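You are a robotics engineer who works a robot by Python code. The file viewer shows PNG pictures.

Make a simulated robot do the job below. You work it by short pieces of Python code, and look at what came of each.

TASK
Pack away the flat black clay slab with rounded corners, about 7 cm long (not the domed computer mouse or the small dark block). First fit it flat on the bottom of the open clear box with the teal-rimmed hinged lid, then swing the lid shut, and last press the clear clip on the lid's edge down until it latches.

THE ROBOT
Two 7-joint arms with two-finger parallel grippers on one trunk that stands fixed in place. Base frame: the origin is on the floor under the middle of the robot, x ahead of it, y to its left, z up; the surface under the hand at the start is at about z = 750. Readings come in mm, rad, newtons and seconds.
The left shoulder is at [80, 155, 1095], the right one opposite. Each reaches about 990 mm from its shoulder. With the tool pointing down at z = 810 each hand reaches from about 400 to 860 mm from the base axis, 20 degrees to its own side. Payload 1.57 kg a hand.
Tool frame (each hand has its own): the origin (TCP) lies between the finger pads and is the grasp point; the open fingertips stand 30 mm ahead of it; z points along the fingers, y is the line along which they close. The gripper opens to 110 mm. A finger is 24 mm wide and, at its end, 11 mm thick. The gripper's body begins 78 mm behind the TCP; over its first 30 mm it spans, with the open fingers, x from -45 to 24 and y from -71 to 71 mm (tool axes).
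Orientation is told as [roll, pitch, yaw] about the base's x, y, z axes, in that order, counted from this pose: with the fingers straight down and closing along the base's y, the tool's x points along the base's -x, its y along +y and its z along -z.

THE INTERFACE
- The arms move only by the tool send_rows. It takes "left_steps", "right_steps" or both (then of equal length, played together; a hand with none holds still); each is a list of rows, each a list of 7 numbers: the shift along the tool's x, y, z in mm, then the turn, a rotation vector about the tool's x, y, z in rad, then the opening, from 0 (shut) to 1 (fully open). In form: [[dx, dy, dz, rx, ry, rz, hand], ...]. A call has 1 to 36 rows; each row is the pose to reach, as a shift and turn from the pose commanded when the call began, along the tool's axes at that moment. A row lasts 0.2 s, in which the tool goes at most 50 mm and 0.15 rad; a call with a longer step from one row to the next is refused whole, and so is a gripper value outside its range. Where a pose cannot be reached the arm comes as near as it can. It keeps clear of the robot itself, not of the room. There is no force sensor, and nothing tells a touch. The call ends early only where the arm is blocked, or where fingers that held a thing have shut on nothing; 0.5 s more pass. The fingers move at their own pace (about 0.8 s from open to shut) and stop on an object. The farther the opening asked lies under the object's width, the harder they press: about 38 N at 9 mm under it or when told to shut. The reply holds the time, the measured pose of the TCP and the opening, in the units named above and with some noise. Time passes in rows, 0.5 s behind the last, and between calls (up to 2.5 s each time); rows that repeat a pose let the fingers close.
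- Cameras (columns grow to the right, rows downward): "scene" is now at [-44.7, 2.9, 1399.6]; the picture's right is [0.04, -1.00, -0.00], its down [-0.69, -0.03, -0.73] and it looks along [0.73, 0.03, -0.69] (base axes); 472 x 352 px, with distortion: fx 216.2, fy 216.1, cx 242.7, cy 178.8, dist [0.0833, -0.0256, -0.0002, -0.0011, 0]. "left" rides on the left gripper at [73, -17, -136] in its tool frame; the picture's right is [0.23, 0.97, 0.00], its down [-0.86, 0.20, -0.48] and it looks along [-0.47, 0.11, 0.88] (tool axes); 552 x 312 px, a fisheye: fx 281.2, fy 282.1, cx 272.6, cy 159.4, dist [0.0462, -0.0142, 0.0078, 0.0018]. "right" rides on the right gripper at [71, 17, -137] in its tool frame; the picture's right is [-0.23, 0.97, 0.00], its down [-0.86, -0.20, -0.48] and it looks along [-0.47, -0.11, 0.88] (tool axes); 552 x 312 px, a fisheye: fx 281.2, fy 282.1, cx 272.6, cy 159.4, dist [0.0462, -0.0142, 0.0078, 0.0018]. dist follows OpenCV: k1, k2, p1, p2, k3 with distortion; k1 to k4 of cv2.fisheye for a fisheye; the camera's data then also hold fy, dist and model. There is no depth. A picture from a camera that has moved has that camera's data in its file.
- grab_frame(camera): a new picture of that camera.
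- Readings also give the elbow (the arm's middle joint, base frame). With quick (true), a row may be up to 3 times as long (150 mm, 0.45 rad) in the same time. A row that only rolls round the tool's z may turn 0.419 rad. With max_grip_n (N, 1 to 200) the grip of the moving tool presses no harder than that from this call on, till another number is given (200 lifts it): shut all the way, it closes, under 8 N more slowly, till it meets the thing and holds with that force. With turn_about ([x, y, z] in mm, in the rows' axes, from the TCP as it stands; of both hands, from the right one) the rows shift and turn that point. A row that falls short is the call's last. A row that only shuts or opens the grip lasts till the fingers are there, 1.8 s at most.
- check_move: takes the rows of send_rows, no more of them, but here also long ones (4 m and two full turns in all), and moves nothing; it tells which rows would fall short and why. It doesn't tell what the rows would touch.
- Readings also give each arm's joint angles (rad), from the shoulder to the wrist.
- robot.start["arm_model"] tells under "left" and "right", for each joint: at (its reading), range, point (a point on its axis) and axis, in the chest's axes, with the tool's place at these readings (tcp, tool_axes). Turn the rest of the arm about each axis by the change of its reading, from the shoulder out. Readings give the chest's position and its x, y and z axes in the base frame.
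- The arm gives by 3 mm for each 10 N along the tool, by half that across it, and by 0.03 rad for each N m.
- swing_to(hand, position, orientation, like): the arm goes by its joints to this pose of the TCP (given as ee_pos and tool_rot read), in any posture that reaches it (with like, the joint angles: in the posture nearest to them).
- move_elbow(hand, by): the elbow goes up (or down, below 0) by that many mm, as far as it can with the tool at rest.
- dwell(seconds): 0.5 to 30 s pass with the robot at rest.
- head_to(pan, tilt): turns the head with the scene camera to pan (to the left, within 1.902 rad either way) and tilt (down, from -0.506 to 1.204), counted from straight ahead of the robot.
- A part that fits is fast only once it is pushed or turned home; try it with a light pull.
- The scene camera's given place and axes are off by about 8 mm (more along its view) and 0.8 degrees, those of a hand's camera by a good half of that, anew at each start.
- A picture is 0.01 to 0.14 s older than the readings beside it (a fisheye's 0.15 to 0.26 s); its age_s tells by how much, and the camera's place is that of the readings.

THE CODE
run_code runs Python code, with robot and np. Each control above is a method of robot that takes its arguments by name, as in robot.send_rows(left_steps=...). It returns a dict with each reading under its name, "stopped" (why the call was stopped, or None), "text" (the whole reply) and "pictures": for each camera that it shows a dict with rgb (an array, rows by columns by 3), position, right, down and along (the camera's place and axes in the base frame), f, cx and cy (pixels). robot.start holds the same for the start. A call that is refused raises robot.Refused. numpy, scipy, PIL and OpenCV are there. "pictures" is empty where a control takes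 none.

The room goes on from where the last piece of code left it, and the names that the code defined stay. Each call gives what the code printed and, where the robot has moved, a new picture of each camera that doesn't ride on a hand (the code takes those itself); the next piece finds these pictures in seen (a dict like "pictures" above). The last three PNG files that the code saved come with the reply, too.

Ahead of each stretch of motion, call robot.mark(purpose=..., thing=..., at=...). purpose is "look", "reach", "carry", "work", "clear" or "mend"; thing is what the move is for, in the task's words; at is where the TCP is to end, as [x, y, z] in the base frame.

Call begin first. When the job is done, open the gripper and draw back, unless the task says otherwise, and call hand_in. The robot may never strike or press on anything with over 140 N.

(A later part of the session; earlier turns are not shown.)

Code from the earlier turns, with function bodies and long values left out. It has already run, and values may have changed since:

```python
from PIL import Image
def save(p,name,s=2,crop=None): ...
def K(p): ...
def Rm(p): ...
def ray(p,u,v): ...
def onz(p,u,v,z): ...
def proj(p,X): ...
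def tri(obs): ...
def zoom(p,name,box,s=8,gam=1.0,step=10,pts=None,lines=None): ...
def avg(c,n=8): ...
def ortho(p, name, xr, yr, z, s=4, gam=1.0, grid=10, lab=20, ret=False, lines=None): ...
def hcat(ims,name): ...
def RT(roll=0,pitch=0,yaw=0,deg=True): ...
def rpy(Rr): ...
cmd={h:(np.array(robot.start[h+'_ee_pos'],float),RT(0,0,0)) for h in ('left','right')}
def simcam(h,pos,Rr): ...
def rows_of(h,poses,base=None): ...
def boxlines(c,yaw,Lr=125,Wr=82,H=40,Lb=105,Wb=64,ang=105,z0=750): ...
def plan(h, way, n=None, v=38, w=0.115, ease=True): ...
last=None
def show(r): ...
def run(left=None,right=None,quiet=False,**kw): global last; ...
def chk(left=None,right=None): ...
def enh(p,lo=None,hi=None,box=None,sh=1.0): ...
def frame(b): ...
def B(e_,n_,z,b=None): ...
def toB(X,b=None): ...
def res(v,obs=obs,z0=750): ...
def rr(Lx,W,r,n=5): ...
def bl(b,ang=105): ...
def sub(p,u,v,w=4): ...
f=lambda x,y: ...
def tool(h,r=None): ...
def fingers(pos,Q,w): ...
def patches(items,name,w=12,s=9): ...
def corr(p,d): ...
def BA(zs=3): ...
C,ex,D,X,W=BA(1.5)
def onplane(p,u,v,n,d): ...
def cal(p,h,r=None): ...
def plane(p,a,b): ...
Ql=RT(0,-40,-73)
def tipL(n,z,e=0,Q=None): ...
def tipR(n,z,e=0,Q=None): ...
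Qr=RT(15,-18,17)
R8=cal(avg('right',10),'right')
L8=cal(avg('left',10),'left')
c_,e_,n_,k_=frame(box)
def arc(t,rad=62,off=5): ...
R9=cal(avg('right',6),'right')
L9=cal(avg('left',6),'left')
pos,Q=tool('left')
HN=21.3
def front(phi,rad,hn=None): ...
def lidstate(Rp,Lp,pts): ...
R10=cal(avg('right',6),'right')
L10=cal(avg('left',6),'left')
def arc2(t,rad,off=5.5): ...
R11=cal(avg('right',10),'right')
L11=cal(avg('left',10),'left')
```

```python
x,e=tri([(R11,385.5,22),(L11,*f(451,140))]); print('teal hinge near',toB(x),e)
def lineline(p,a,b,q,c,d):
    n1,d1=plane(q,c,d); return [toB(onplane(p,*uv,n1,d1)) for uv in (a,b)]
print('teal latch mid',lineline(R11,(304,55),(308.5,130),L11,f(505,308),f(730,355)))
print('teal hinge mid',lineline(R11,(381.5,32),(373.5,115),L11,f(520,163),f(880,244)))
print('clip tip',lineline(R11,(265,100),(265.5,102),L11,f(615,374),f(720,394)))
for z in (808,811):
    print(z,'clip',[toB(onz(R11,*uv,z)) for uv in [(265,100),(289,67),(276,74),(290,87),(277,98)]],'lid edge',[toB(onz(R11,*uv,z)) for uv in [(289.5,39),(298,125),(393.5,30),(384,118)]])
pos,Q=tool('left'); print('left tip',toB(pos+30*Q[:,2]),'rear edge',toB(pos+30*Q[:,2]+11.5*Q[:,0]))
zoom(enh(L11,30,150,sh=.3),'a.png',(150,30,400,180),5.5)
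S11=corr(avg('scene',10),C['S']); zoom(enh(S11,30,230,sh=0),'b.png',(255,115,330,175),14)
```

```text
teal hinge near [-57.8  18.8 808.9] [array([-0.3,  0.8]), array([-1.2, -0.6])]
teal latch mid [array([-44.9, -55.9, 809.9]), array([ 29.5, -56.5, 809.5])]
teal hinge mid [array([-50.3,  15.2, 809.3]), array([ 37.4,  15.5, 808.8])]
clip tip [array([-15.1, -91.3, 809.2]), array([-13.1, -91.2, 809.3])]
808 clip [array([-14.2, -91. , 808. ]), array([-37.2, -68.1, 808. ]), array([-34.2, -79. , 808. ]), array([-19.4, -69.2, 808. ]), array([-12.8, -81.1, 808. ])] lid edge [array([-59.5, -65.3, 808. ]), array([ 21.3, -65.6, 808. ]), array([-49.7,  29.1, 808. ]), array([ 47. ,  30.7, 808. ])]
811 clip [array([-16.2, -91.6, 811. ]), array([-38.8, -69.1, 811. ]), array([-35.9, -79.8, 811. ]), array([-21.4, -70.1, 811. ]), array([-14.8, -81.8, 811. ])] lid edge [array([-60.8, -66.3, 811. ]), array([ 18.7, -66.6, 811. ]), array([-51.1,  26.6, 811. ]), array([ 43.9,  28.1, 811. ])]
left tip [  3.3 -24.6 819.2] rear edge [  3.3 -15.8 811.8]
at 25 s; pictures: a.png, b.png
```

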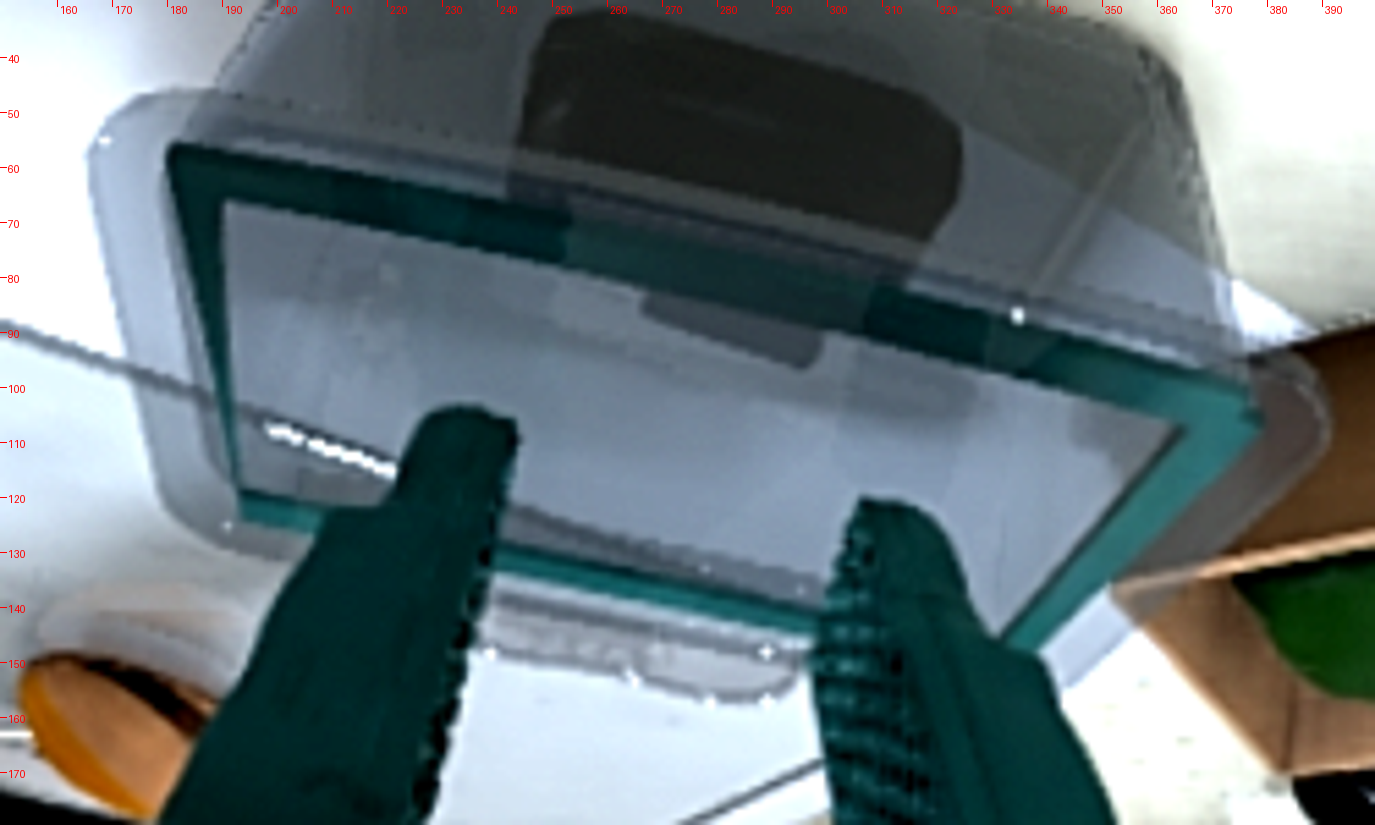

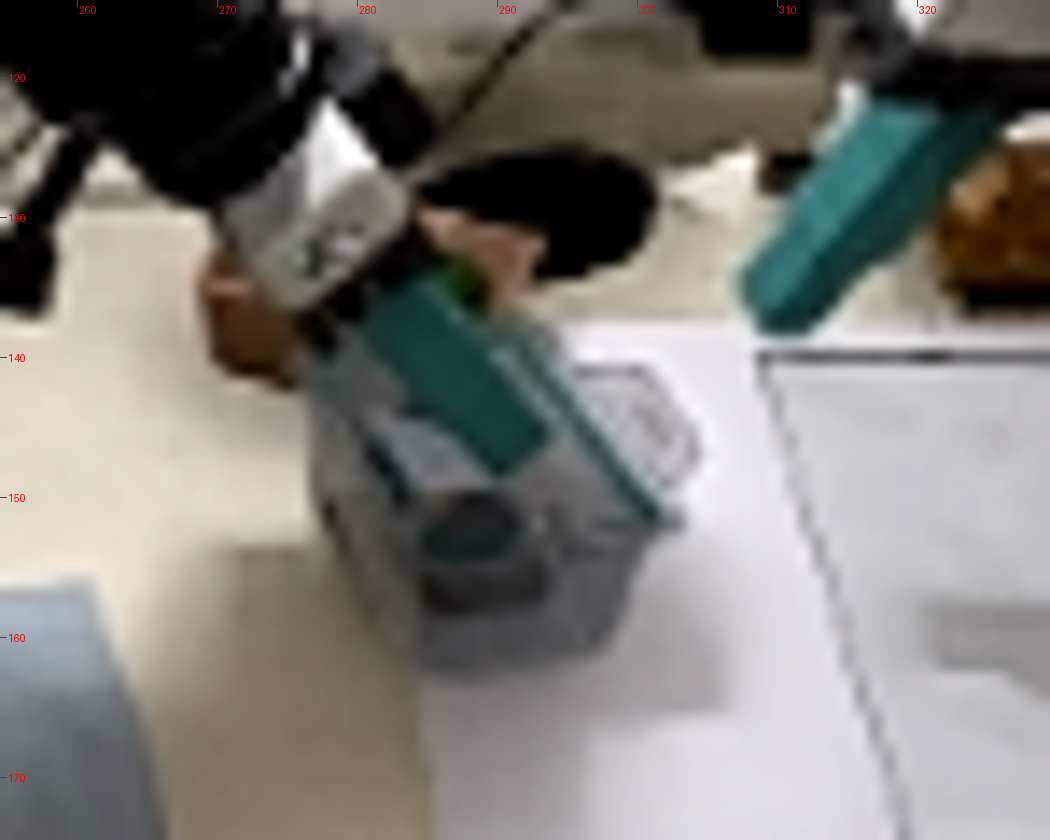

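```python
robot.mark(purpose='reach',thing='clear clip on the lid',at=list(map(float,tipR(-88,824,8))))
pl=plan('right',[(tipR(-91,840,2),Qr,0),(tipR(-88,824,8),Qr,0)],n=4)
pl_l=plan('left',[(cmd['left'][0]+[0,0,-1.5],Ql,.36)],n=4)
r=run(right=pl,left=pl_l)
def snap(n=10):
    global RR,LL
    RR=cal(avg('right',n),'right'); LL=cal(avg('left',n),'left')
    for h in ('left','right'):
        pos,Q=tool(h); print(h,'tip',toB(pos+30*Q[:,2]),'cmd',toB(cmd[h][0]+30*cmd[h][1][:,2]))
    zoom(enh(RR,30,220),'a.png',(200,0,440,180),5.5); zoom(enh(LL,30,150,sh=.3),'b.png',(150,0,400,180),5.5)
    return RR,LL
R12,L12=snap()
for z in (809,):
    print(toB(RR['position']))
```

```text
t 26.0 stopped None
left [ 806.9 -159.8  841.9] [  0.2 -40.4 -73.1] w 39.4 err [ 0.7 -0.3  2.5] elbow [469.7, 151.1, 1156.3] [0.026, 1.342, 0.613, 0.923, -0.154, 0.668, -1.133]
right [ 829.4 -248.3  852.1] [ 15.1 -18.   17.1] w 0.0 err [-0.2 -0.4  0.5] elbow [438.2, -296.8, 1174.2] [0.38, 1.225, 0.396, 0.757, -0.155, 1.026, -0.559]
left tip [  3.2 -24.4 819.1] cmd [  2.5 -23.7 816.4]
right tip [  7.7 -88.3 824.6] cmd [  8. -88. 824.]
[-106.2 -117.   956.3]
at 26 s; pictures: scene, a.png, b.png
```

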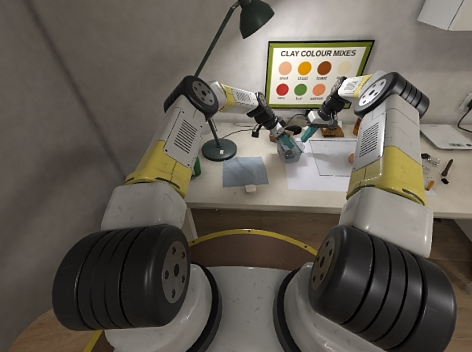

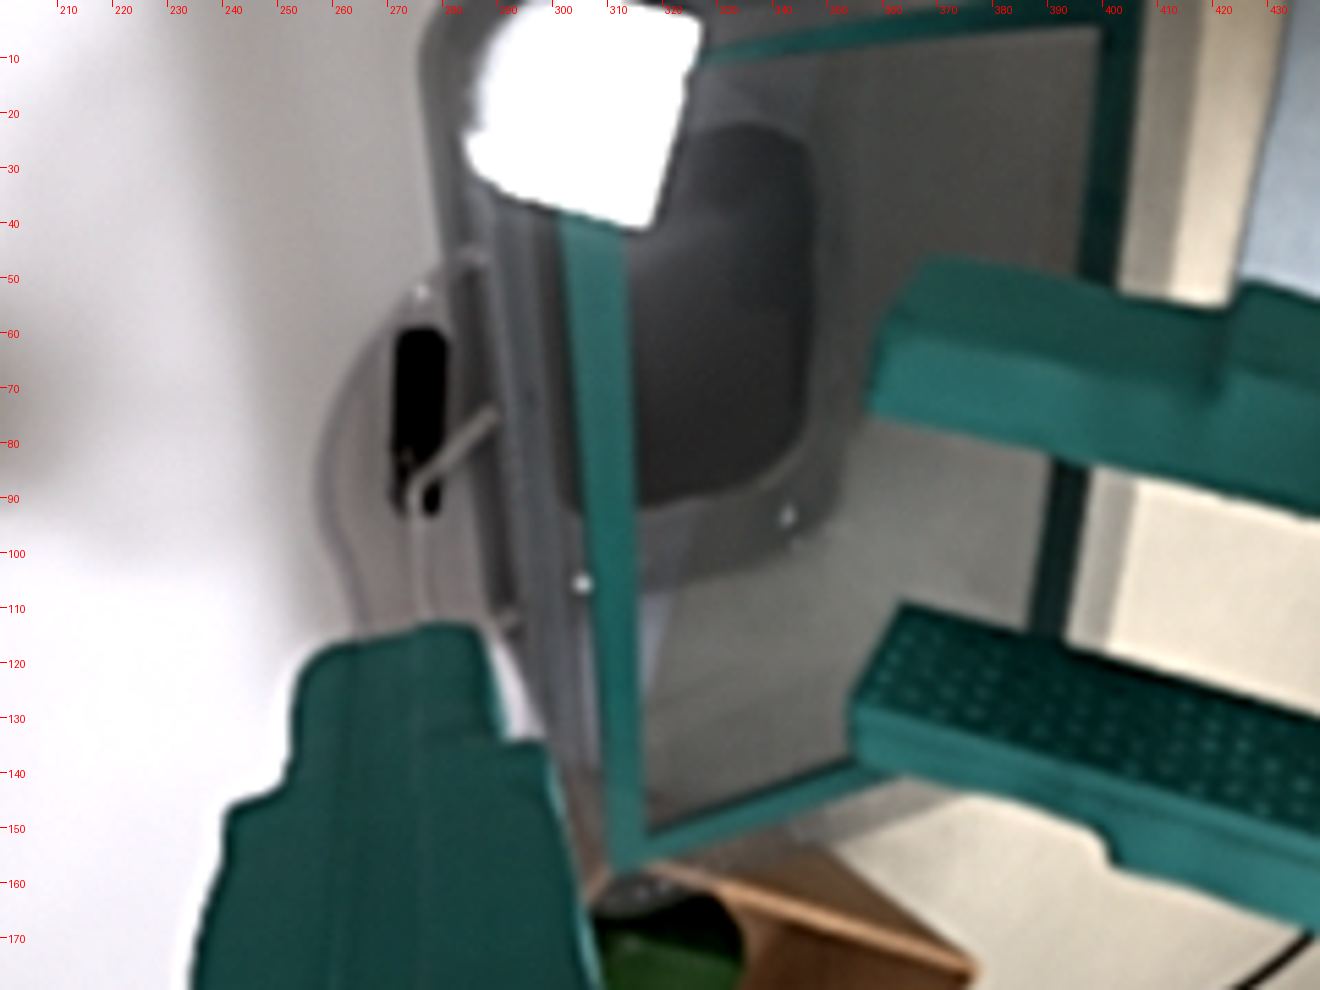

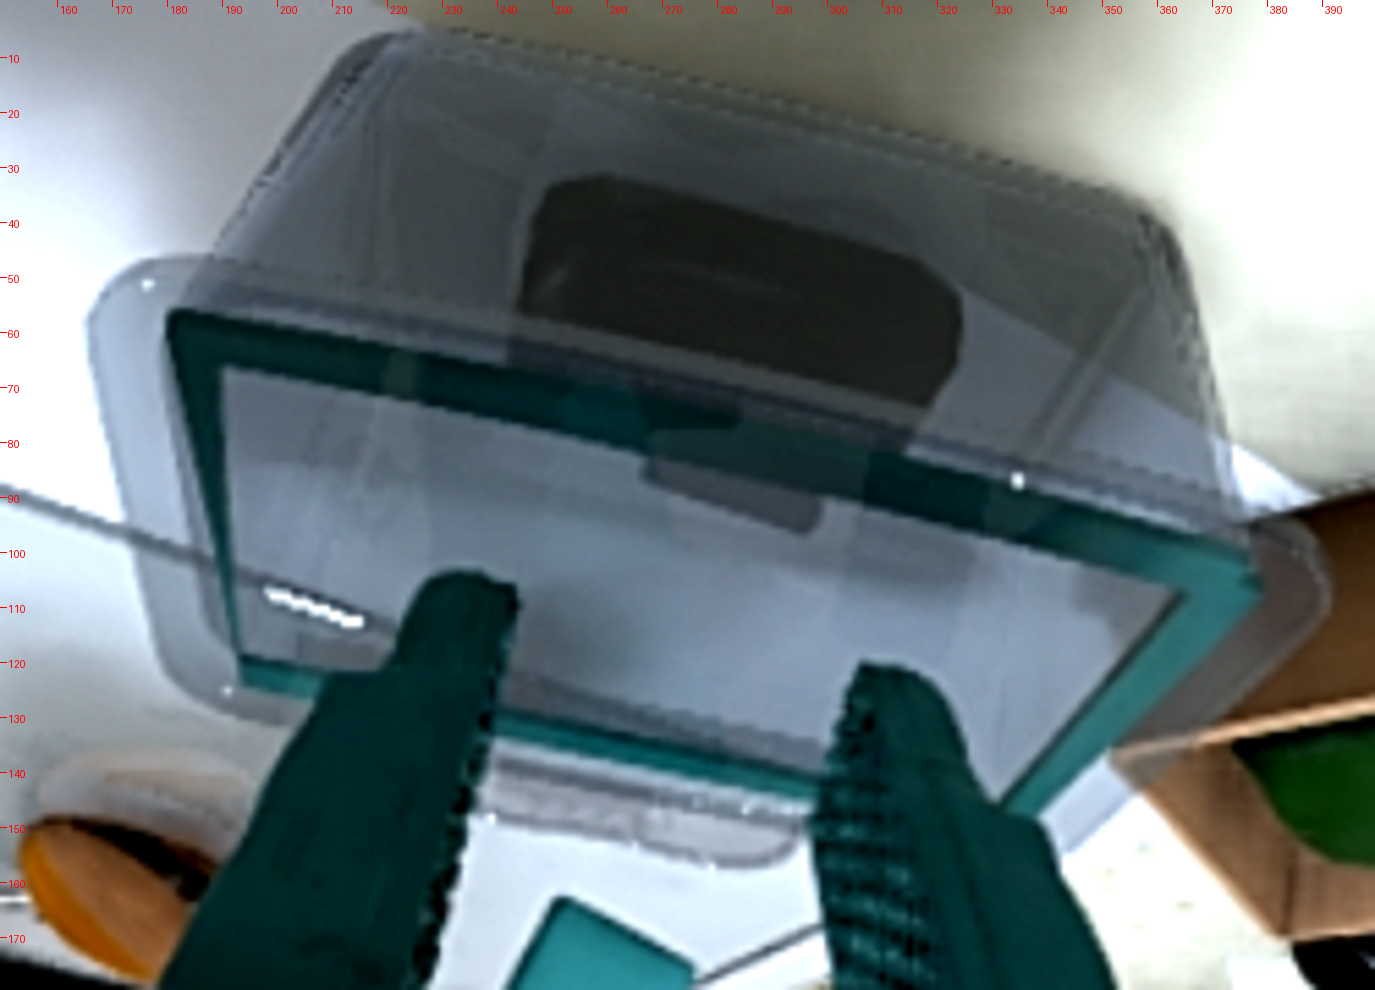

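```python
print([toB(onz(R12,*uv,808.5)) for uv in [(257,88),(288,45),(293,112),(307,70)]])
robot.mark(purpose='work',thing='clear clip on the lid',at=list(map(float,tipR(-78,789,8))))
r=run(right=[(tipR(n,z,8),Qr,0) for n,z in [(-88,817),(-88,810),(-88,803),(-87,797.5),(-84.5,793.5),(-82,791.5)]])
R13,L13=snap()
```

```text
[array([-16.6, -90.7, 808.5]), array([-39.3, -67.8, 808.5]), array([  9.6, -69.4, 808.5]), array([-19.5, -57.1, 808.5])]
t 28.0 stopped None
left [ 806.9 -159.9  841.9] [  0.1 -40.4 -73.1] w 39.4 err [ 0.7 -0.4  2.5] elbow [469.7, 151.1, 1156.3] [0.026, 1.342, 0.613, 0.923, -0.154, 0.668, -1.133]
right [ 828.5 -241.4  820.2] [ 15.1 -18.1  17. ] w 0.0 err [0.7 0.7 1.1] elbow [443.6, -297.3, 1157.8] [0.38, 1.264, 0.389, 0.77, -0.157, 0.976, -0.565]
left tip [  3.1 -24.5 819.1] cmd [  2.5 -23.7 816.4]
right tip [  8.9 -81.4 792.7] cmd [  8.  -82.  791.5]
at 28 s; pictures: scene, a.png, b.png
```

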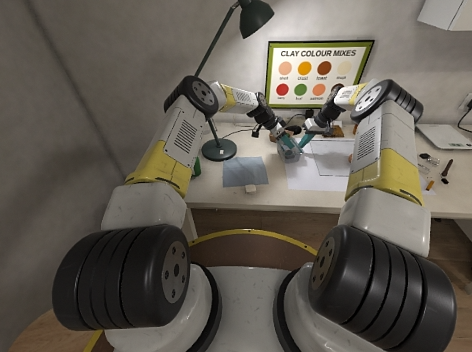

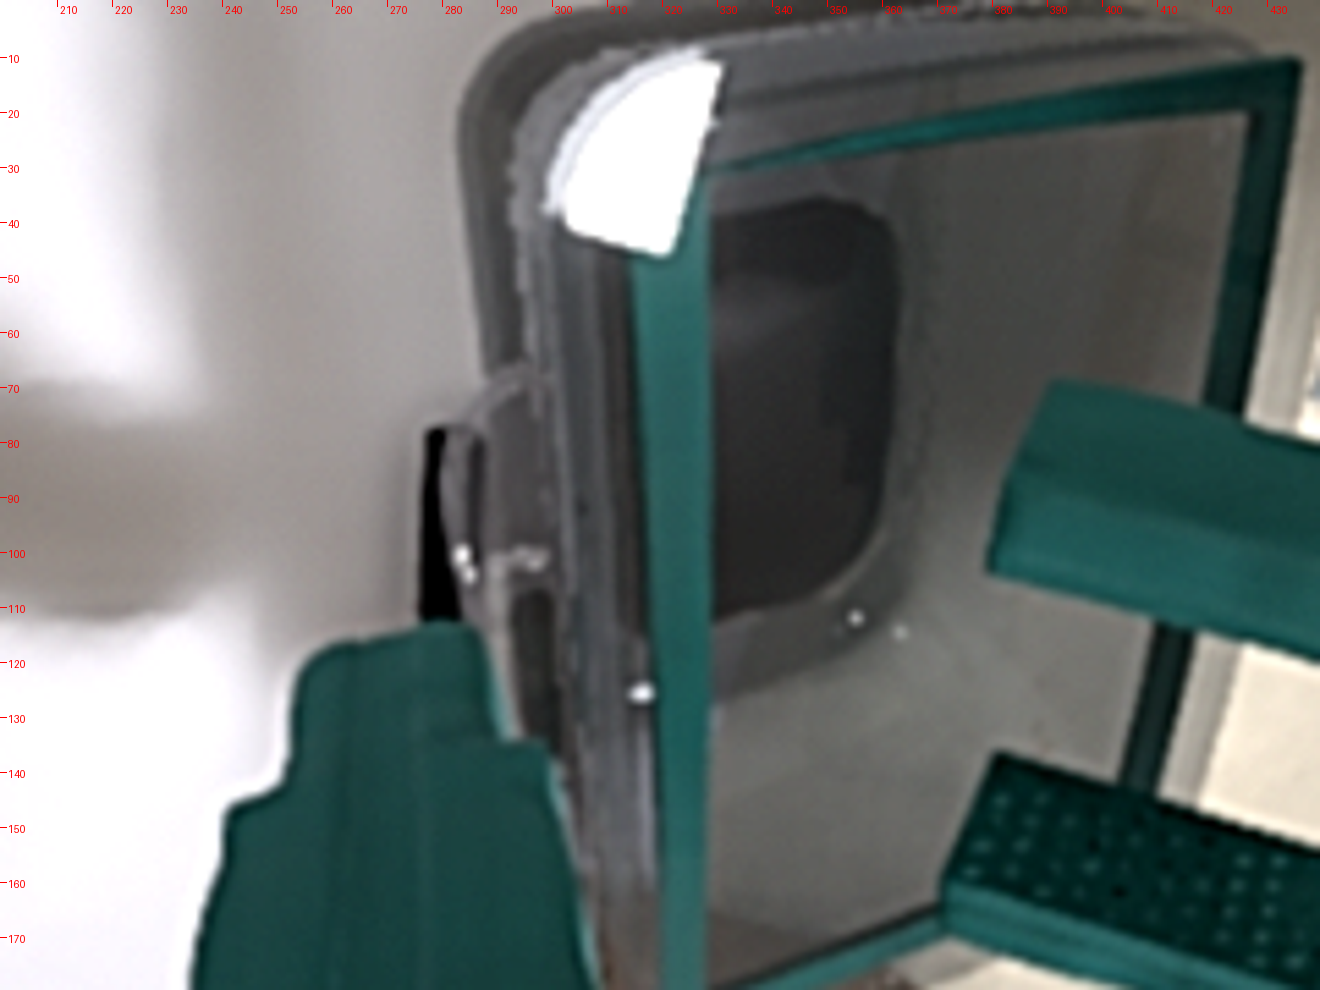

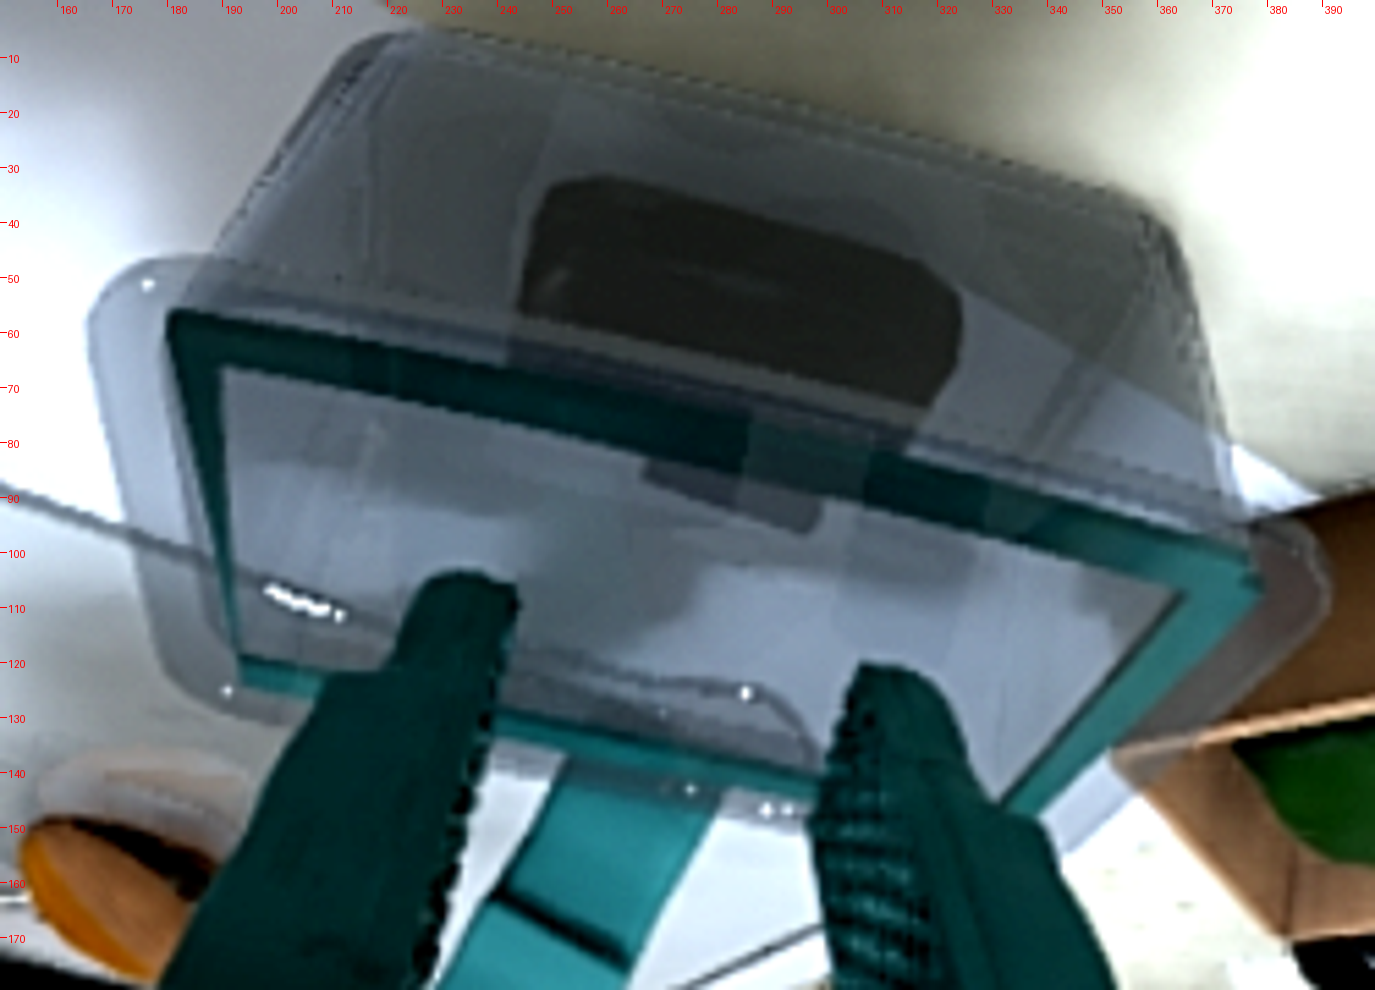

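```python
print('clip tip',lineline(R13,(280,90),(282,100),L13,(245,117),(285,125)))
r=run(right=[(tipR(n,z,8),Qr,0) for n,z in [(-79.5,790.3),(-77.5,789.6),(-76,789.3)]])
R14,L14=snap()
```

```text
clip tip [array([-16.4, -72.6, 787.7]), array([ -9.2, -72.2, 787.8])]
t 28.8 stopped None
left [ 806.7 -159.5  841.9] [  0.1 -40.4 -73. ] w 39.4 err [ 0.5 -0.   2.5] elbow [469.6, 152.6, 1154.3] [0.026, 1.342, 0.613, 0.925, -0.154, 0.67, -1.131]
right [ 826.9 -238.   817.9] [ 15.  -18.1  17. ] w 0.0 err [ 0.8 -1.6  1. ] elbow [440.7, -296.2, 1163.3] [0.377, 1.258, 0.387, 0.791, -0.159, 0.956, -0.559]
left tip [  3.1 -24.  819.1] cmd [  2.5 -23.7 816.4]
right tip [  8.4 -77.8 790.4] cmd [  8.  -76.  789.3]
at 29 s; pictures: scene, a.png, b.png
```

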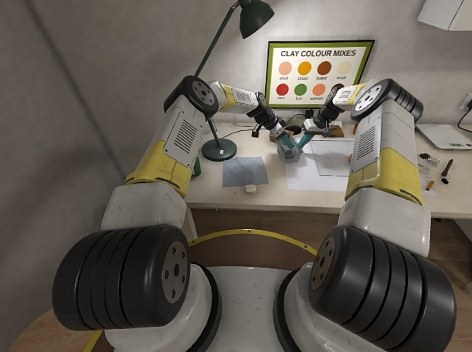

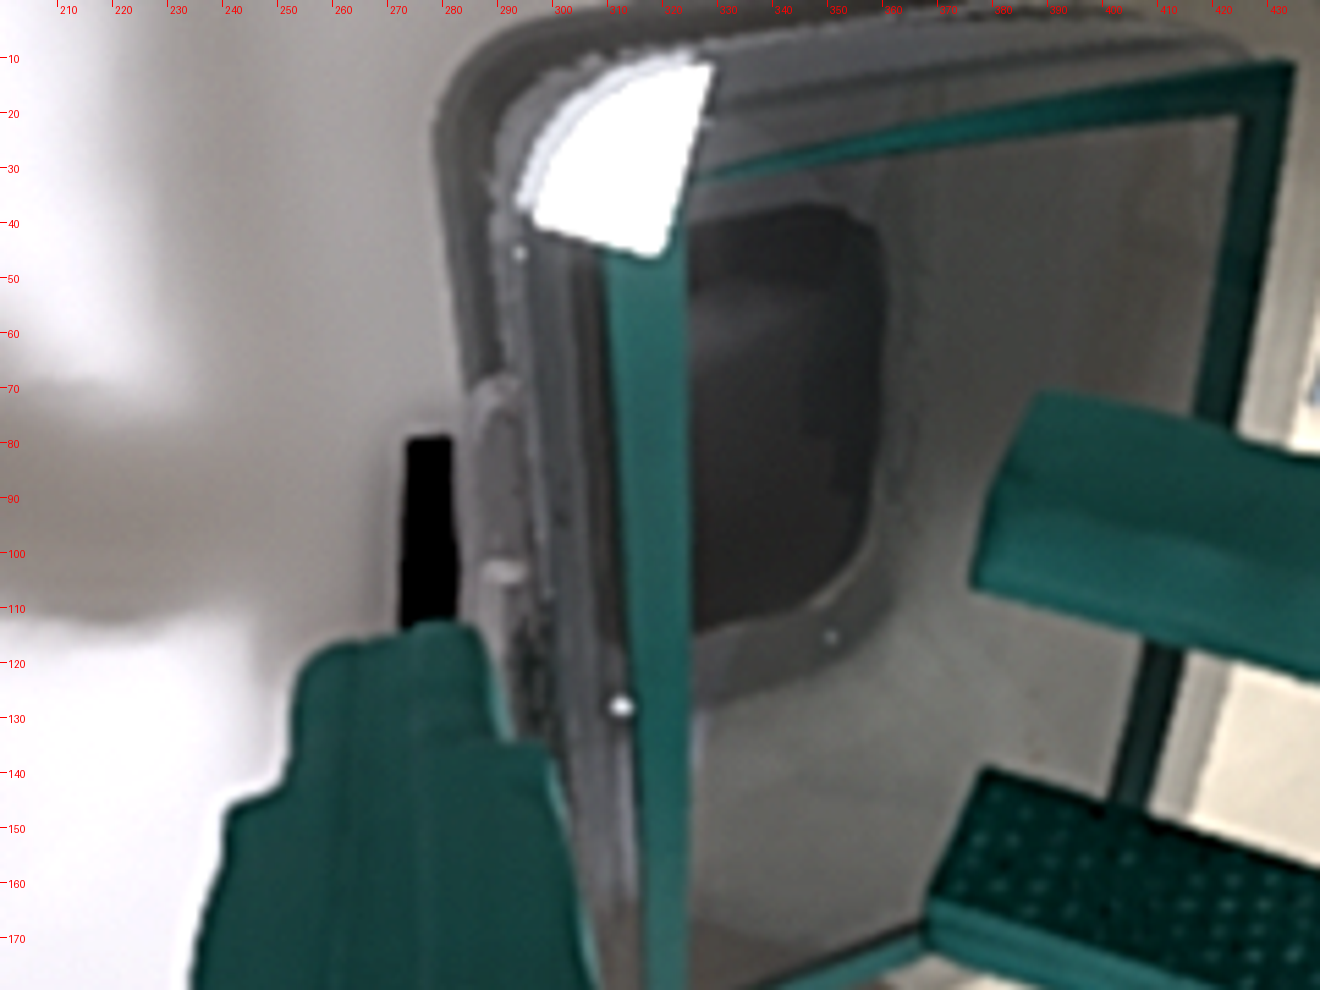

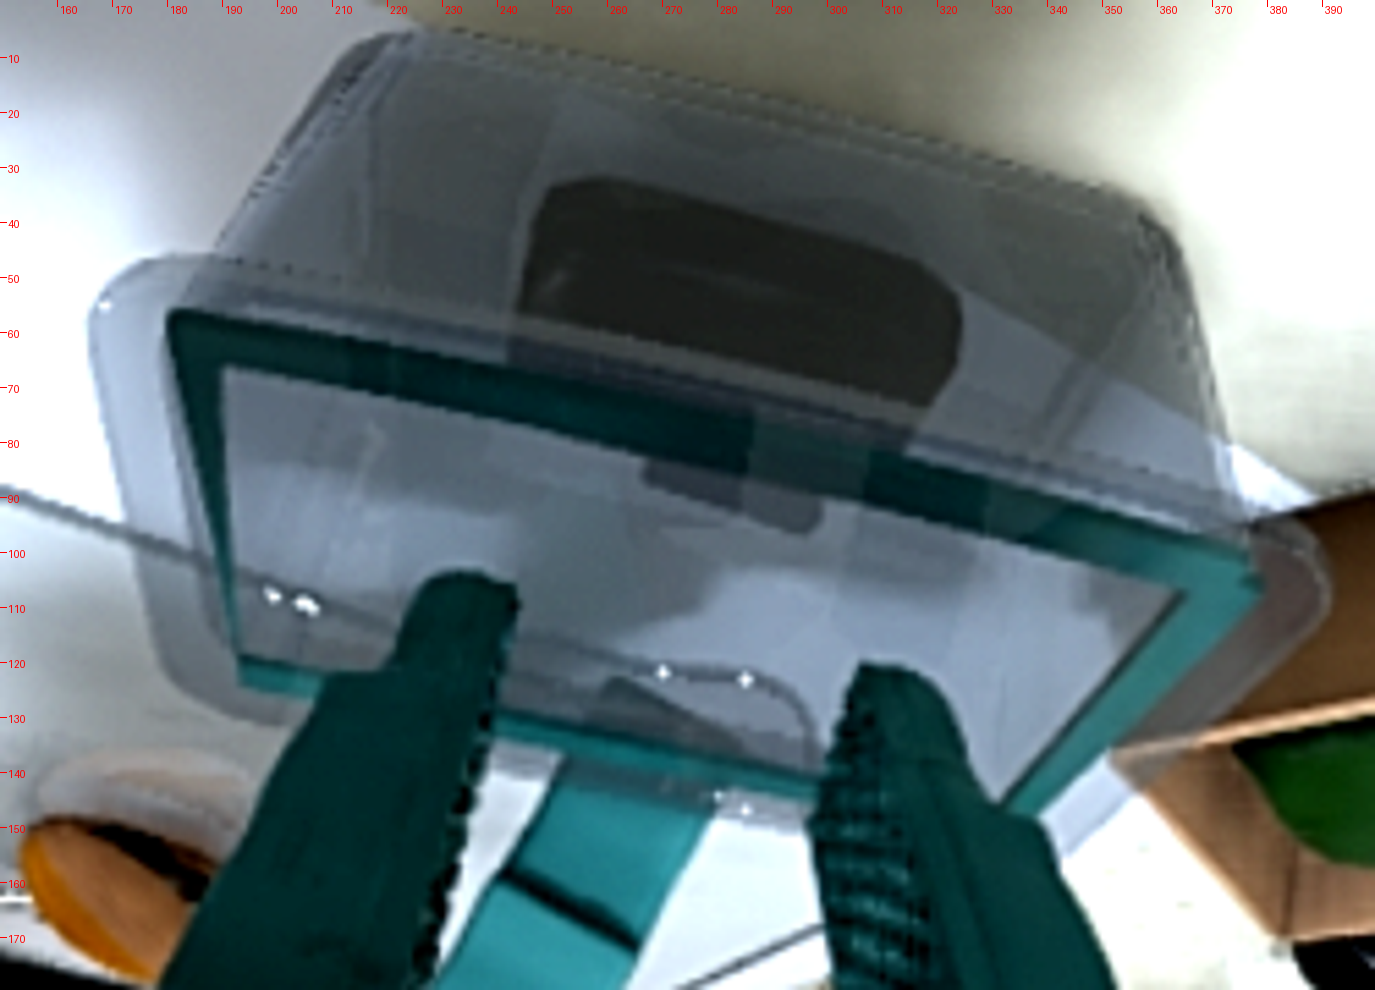

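```python
r14=last
print('clip tip',lineline(R14,(283,92),(283.7,102),L14,(245,115.5),(285,123)))
def cl(psi,hn=-68,hz=809,Lc=23):
    a=np.radians(psi)
    return [[B(e,hn-r_*np.cos(a),hz-r_*np.sin(a)) for e,r_ in [(-39.5,0),(-37,9),(-30,17),(-18,Lc),(0,Lc-1),(22,Lc),(35,17),(42,9),(44,0)]],[B(e,hn-r_*np.cos(a),hz-r_*np.sin(a)) for e,r_ in [(-20,0),(-13,13),(18,13)]]]
ims=[]
for p,psi in ((R12,0),(R13,78),(R14,90)):
    zoom(enh(p,40,170),'t.png',(250,35,320,145),7,lines=cl(psi)); ims.append(Image.open('t.png').copy())
hcat(ims,'a.png'); ims=[]
for p,psi in ((R12,0),(R13,78),(R14,90)):
    zoom(enh(p,40,170),'t.png',(250,35,320,145),7); ims.append(Image.open('t.png').copy())
hcat(ims,'b.png'); ims=[]
for p,psi in ((L12,0),(L13,78),(L14,90)):
    zoom(enh(p,50,140,sh=.3),'t.png',(232,100,305,165),7,lines=cl(psi)[:1]); ims.append(Image.open('t.png').copy())
import os; os.remove('t.png')
hcat(ims,'c.png')
```

```text
clip tip [array([-17.1, -68.1, 788.5]), array([ -9.9, -68.4, 788.1])]
at 29 s; pictures: a.png, b.png, c.png
```

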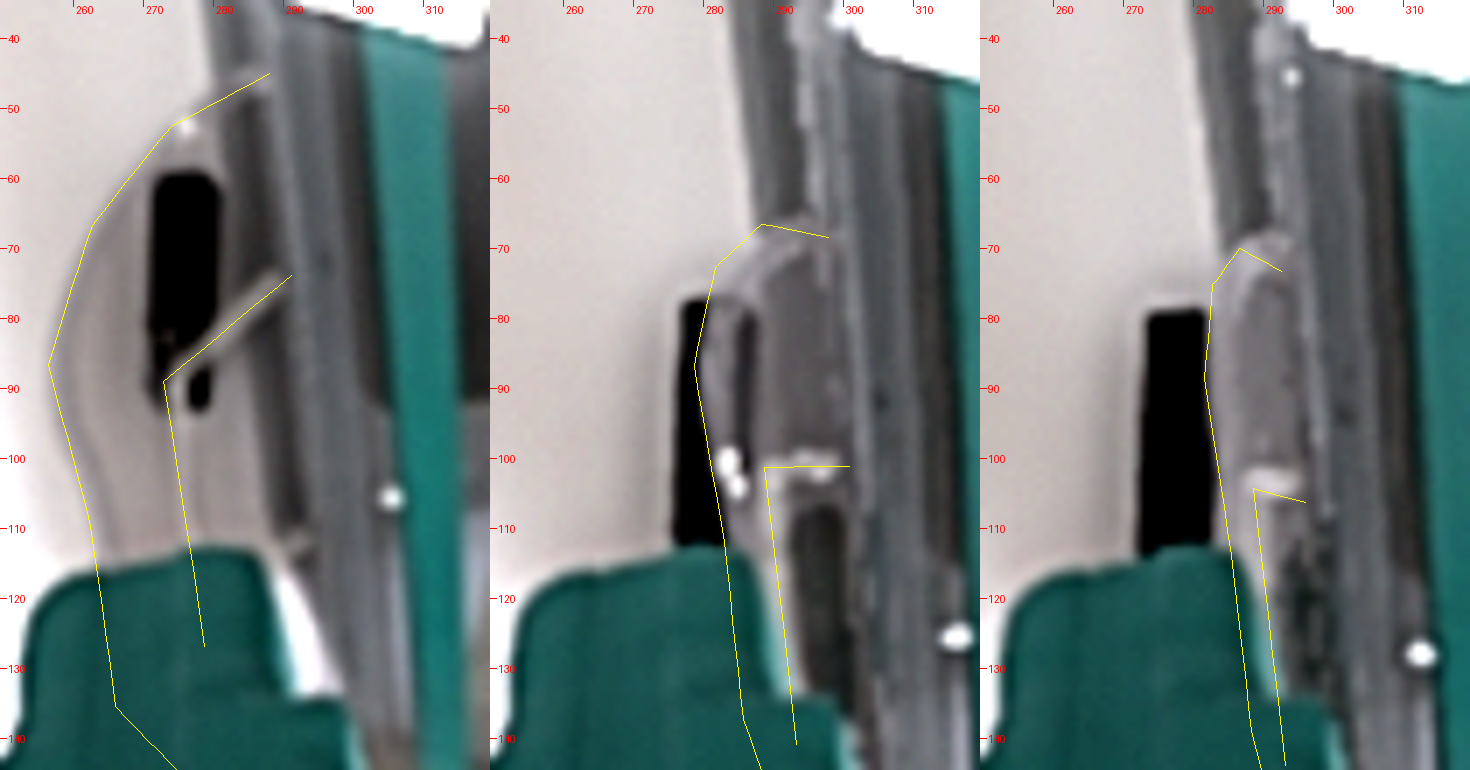

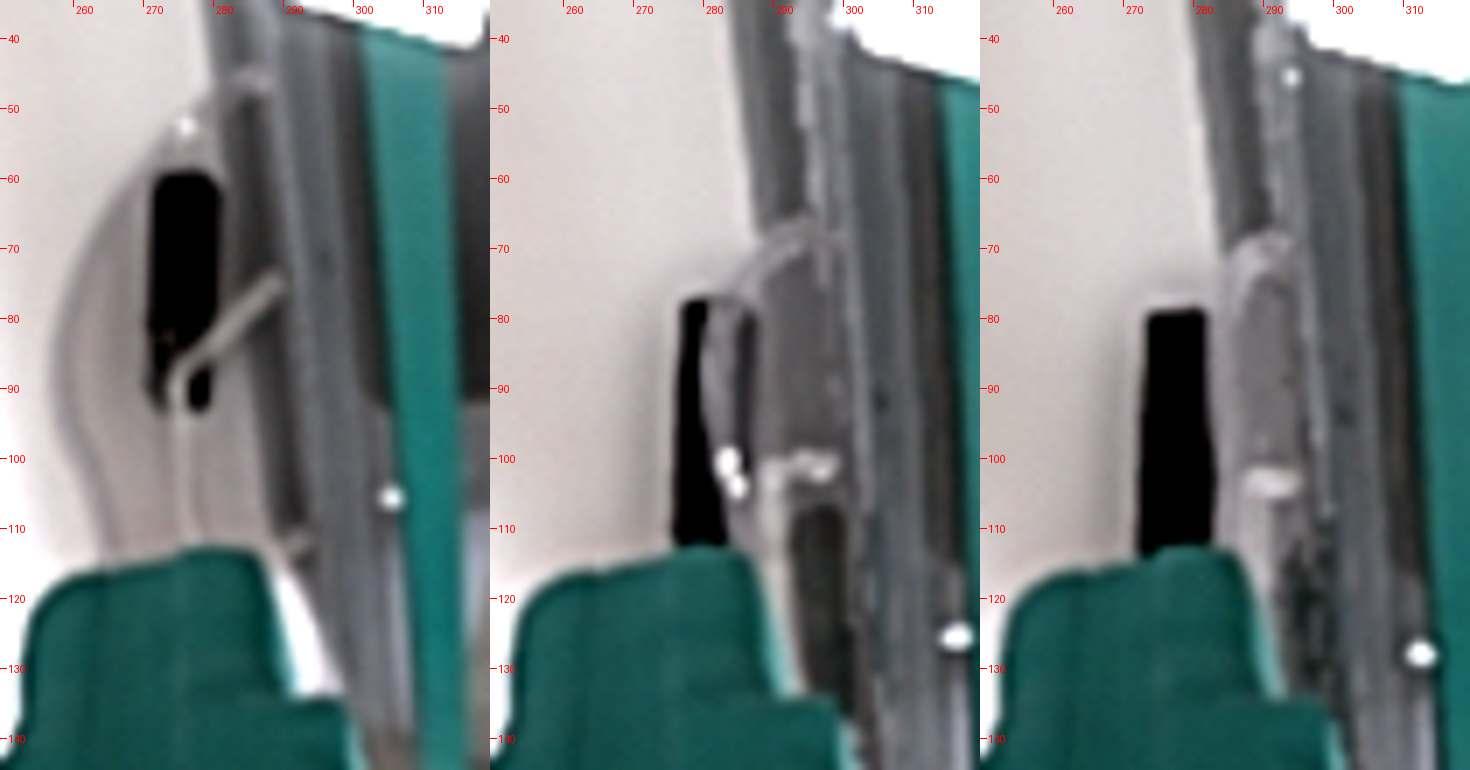

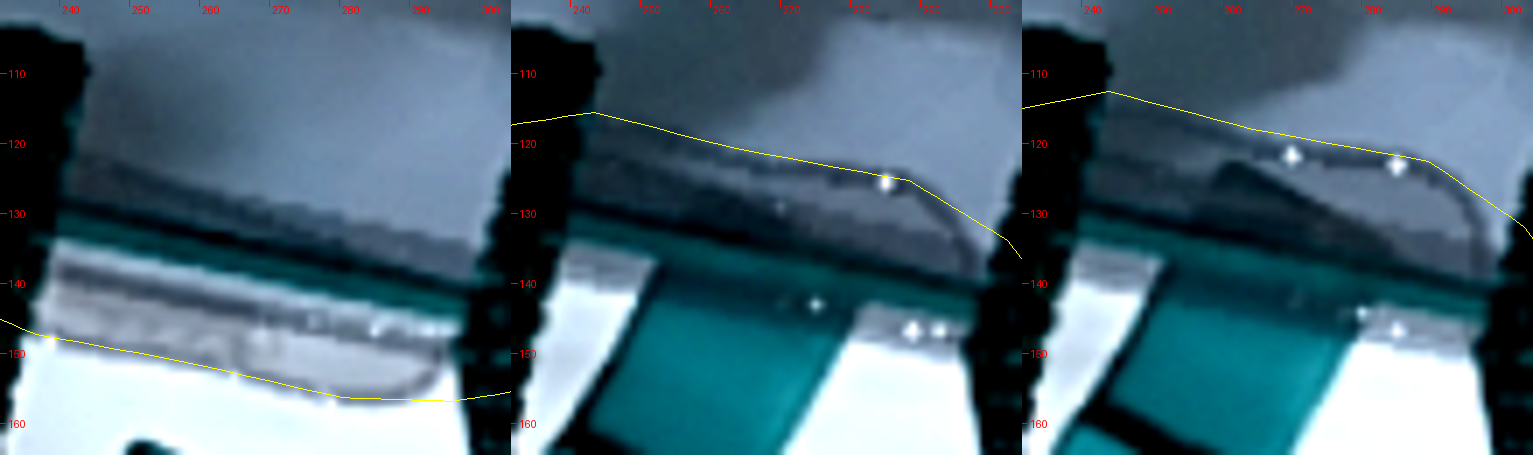

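```python
robot.mark(purpose='work',thing='clear clip on the lid',at=list(map(float,tipR(-73,789,8))))
pL=cmd['left'][0].copy()
r=run(left=[(pL+[0,0,-2],Ql,.36),(pL+[0,0,-3.5]-0.5*n_,Ql,.36),(pL+[0,0,-4]-1*n_,Ql,.36)],right=[(tipR(n,z,8),Qr,0) for n,z in [(-75.5,789.2),(-74.3,789.1),(-73,789)]])
R15,L15=snap(); r15=last
ims=[]
for p in (R14,R15):
    zoom(enh(p,40,170),'t.png',(260,35,330,145),6); ims.append(Image.open('t.png').copy())
for p in (L14,L15):
    zoom(enh(p,50,140,sh=.3),'t.png',(240,100,305,165),6); ims.append(Image.open('t.png').copy())
os.remove('t.png'); hcat(ims,'c.png')
```

```text
t 29.7 stopped None
left [ 805.4 -158.8  841.7] [  0.1 -40.4 -73.1] w 39.4 err [-1.1  1.6  6.3] elbow [470.8, 152.4, 1151.7] [0.028, 1.344, 0.614, 0.922, -0.154, 0.672, -1.134]
right [ 826.5 -237.1  817.6] [ 14.6 -18.2  16.9] w 0.0 err [ 1.3 -3.6  1. ] elbow [442.4, -293.9, 1163.3] [0.377, 1.251, 0.384, 0.808, -0.161, 0.941, -0.552]
left tip [  2.  -23.  818.9] cmd [  2.5 -24.7 812.4]
right tip [  8.3 -77.1 790. ] cmd [  8. -73. 789.]
at 30 s; pictures: scene, a.png, b.png, c.png
```

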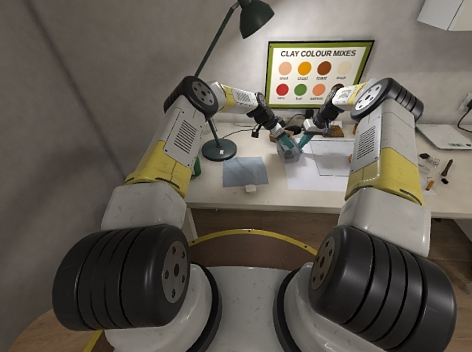

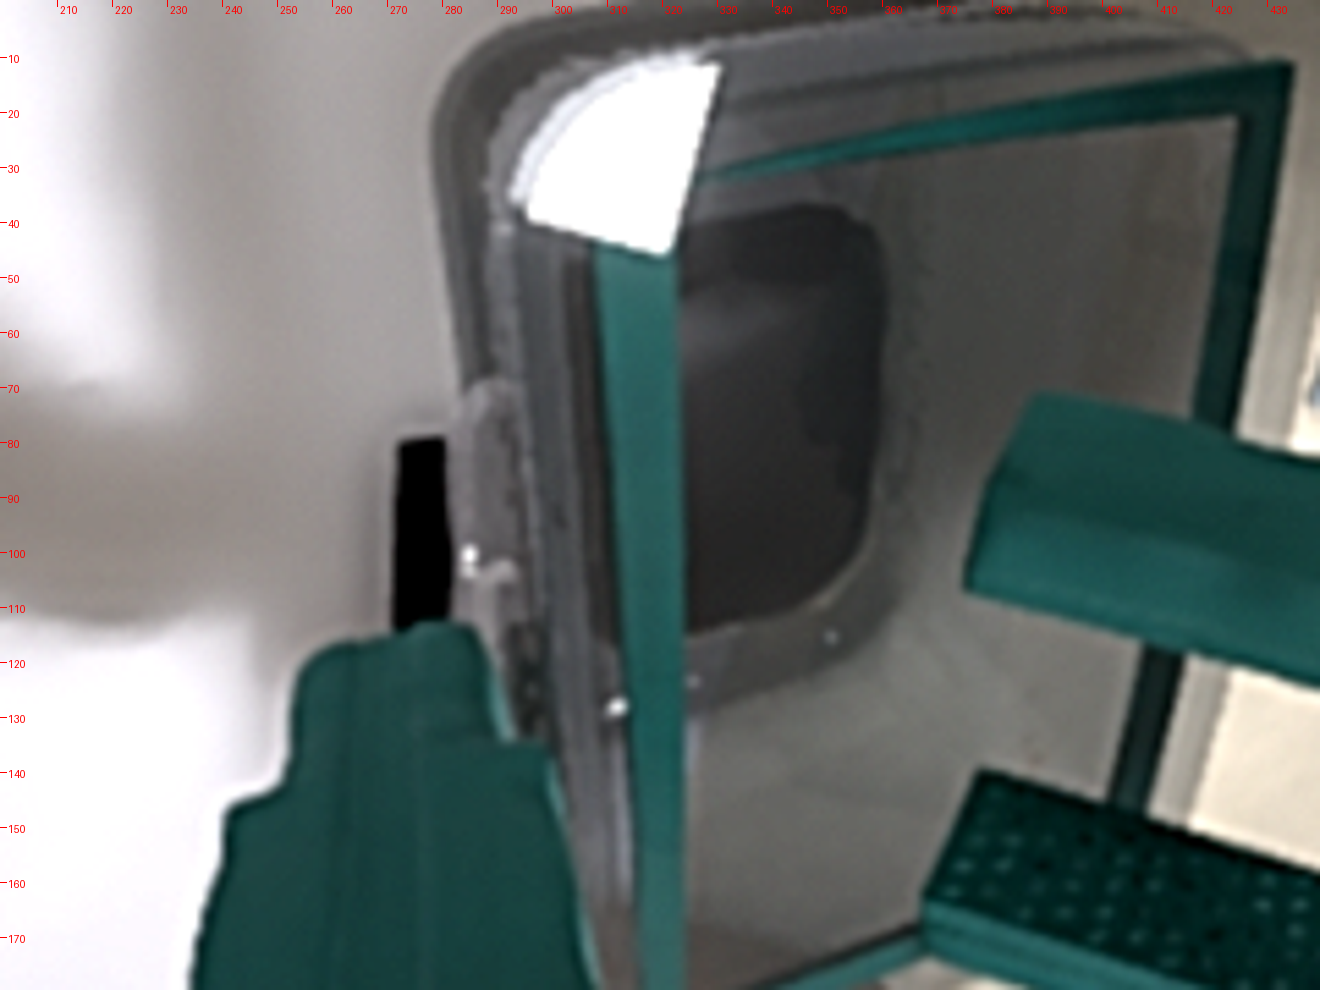

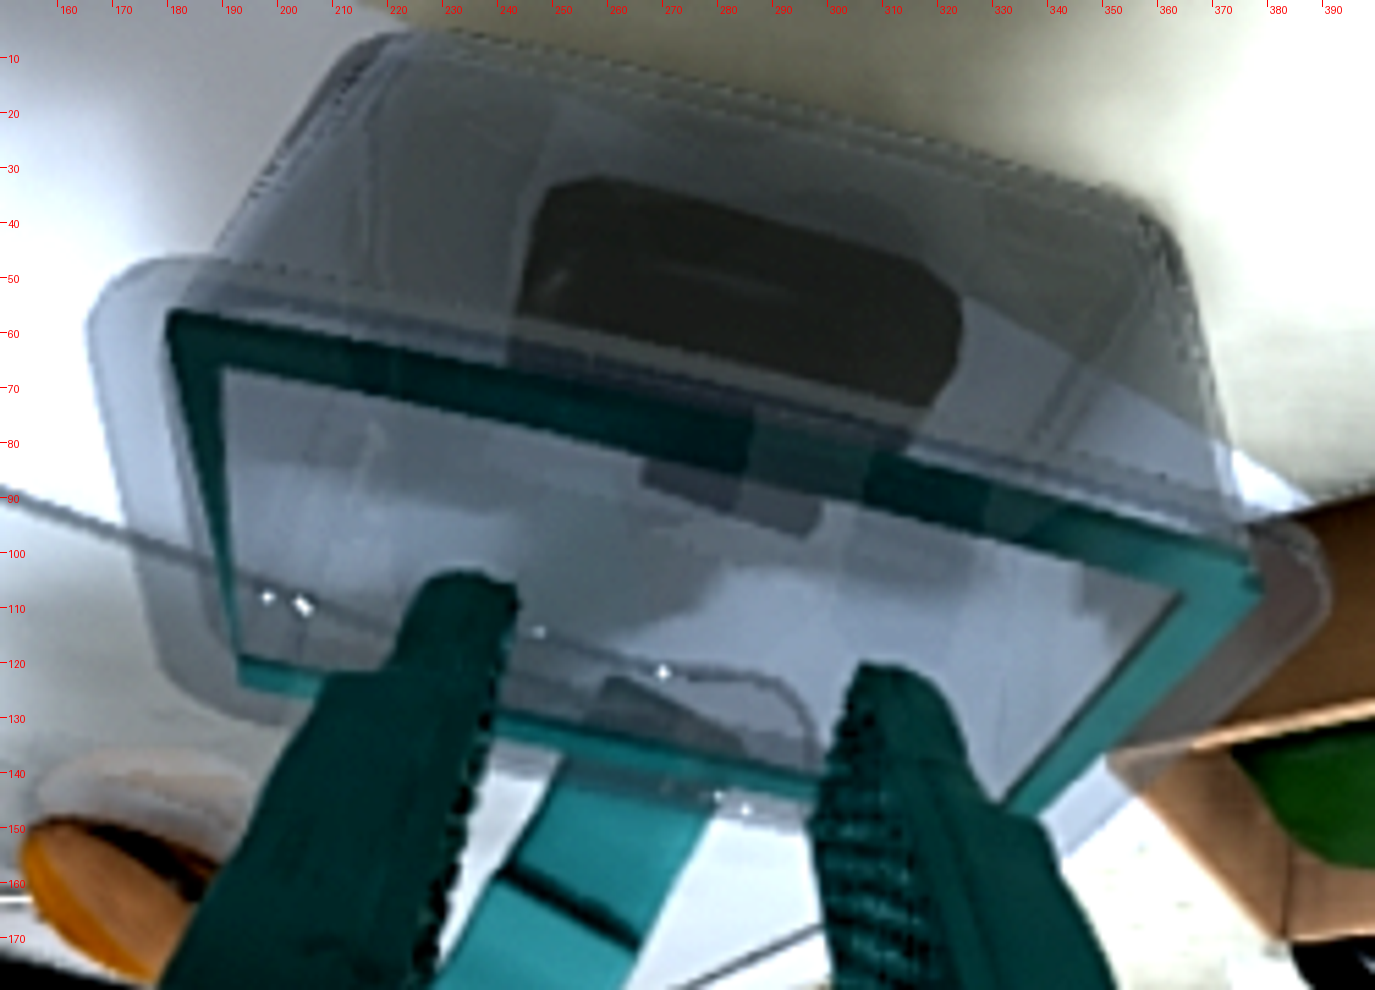

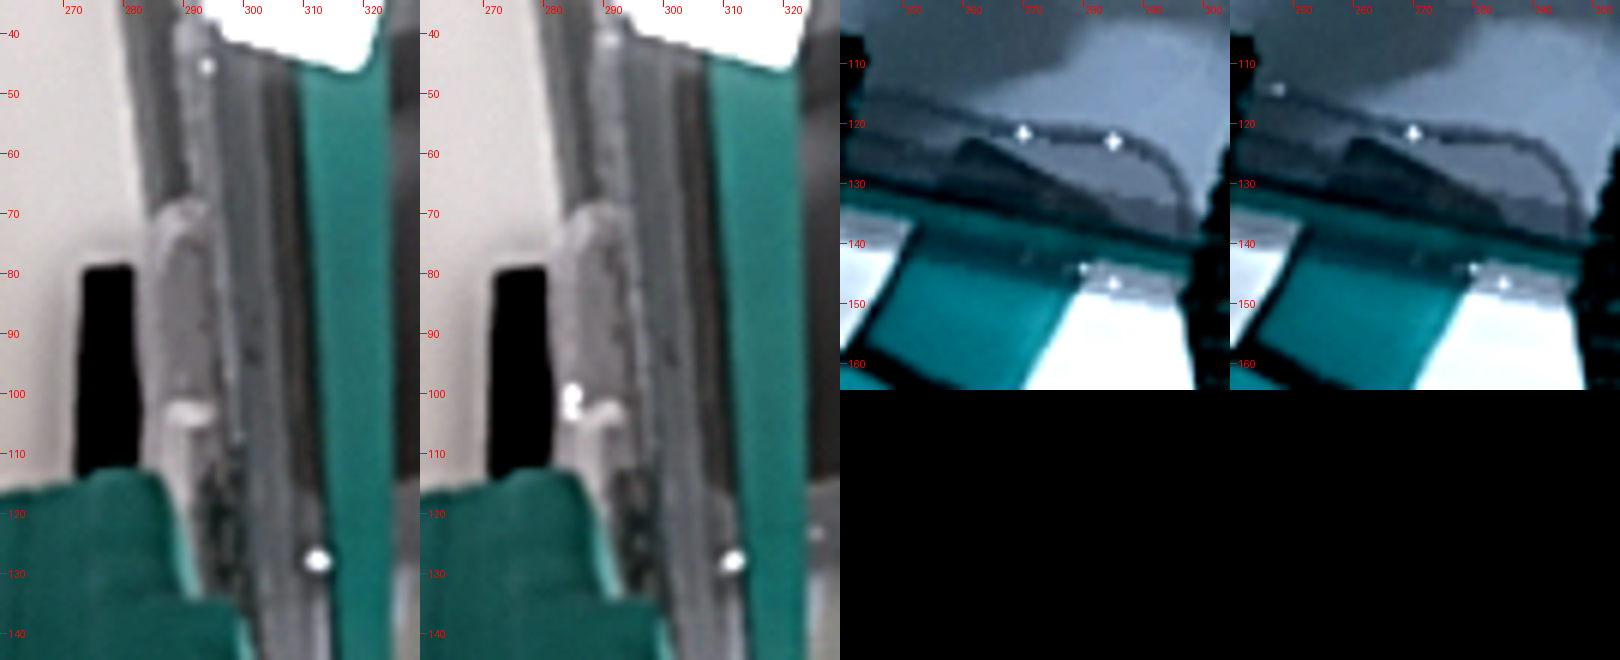

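```python
robot.mark(purpose='clear',thing='clear box with the teal-rimmed lid',at=list(map(float,tipR(-135,880,-45))))
r=run(left=[(tipL(n,z,2.5),Ql,.36) for n,z in [(-24,815),(-23.5,822),(-19,833),(-13,843)]],
      right=[(tipR(n,z,e),Qr,0) for n,z,e in [(-80,789.5,8),(-88,792,5),(-97,799,0),(-104,808,-5)]])
R16,L16=snap(); r16=last
ims=[]
zoom(enh(R16,40,190),'t.png',(285,60,375,180),6); ims.append(Image.open('t.png').copy())
zoom(enh(R16,40,190),'t.png',(285,60,375,180),6,lines=cl(90,-67.3)+[[B(-57,-56.3,809.5),B(60,-56.3,809.5)]]); ims.append(Image.open('t.png').copy())
os.remove('t.png'); hcat(ims,'c.png')
```

```text
t 30.9 stopped None
left [ 801.7 -149.7  864.7] [  0.1 -40.1 -73.1] w 39.5 err [-1.4 -0.4 -1.3] elbow [465.9, 164.3, 1176.0] [0.045, 1.283, 0.613, 0.981, -0.15, 0.675, -1.117]
right [ 822.2 -265.8  836.9] [ 15.2 -17.9  17. ] w 0.0 err [0.4 1.2 1.3] elbow [439.2, -309.6, 1168.1] [0.415, 1.23, 0.394, 0.78, -0.15, 1.005, -0.593]
left tip [  1.1 -13.1 841.8] cmd [  2.5 -13.  843. ]
right tip [  -4.3 -102.9  809.4] cmd [  -5. -104.  808.]
at 31 s; pictures: scene, a.png, b.png, c.png
```

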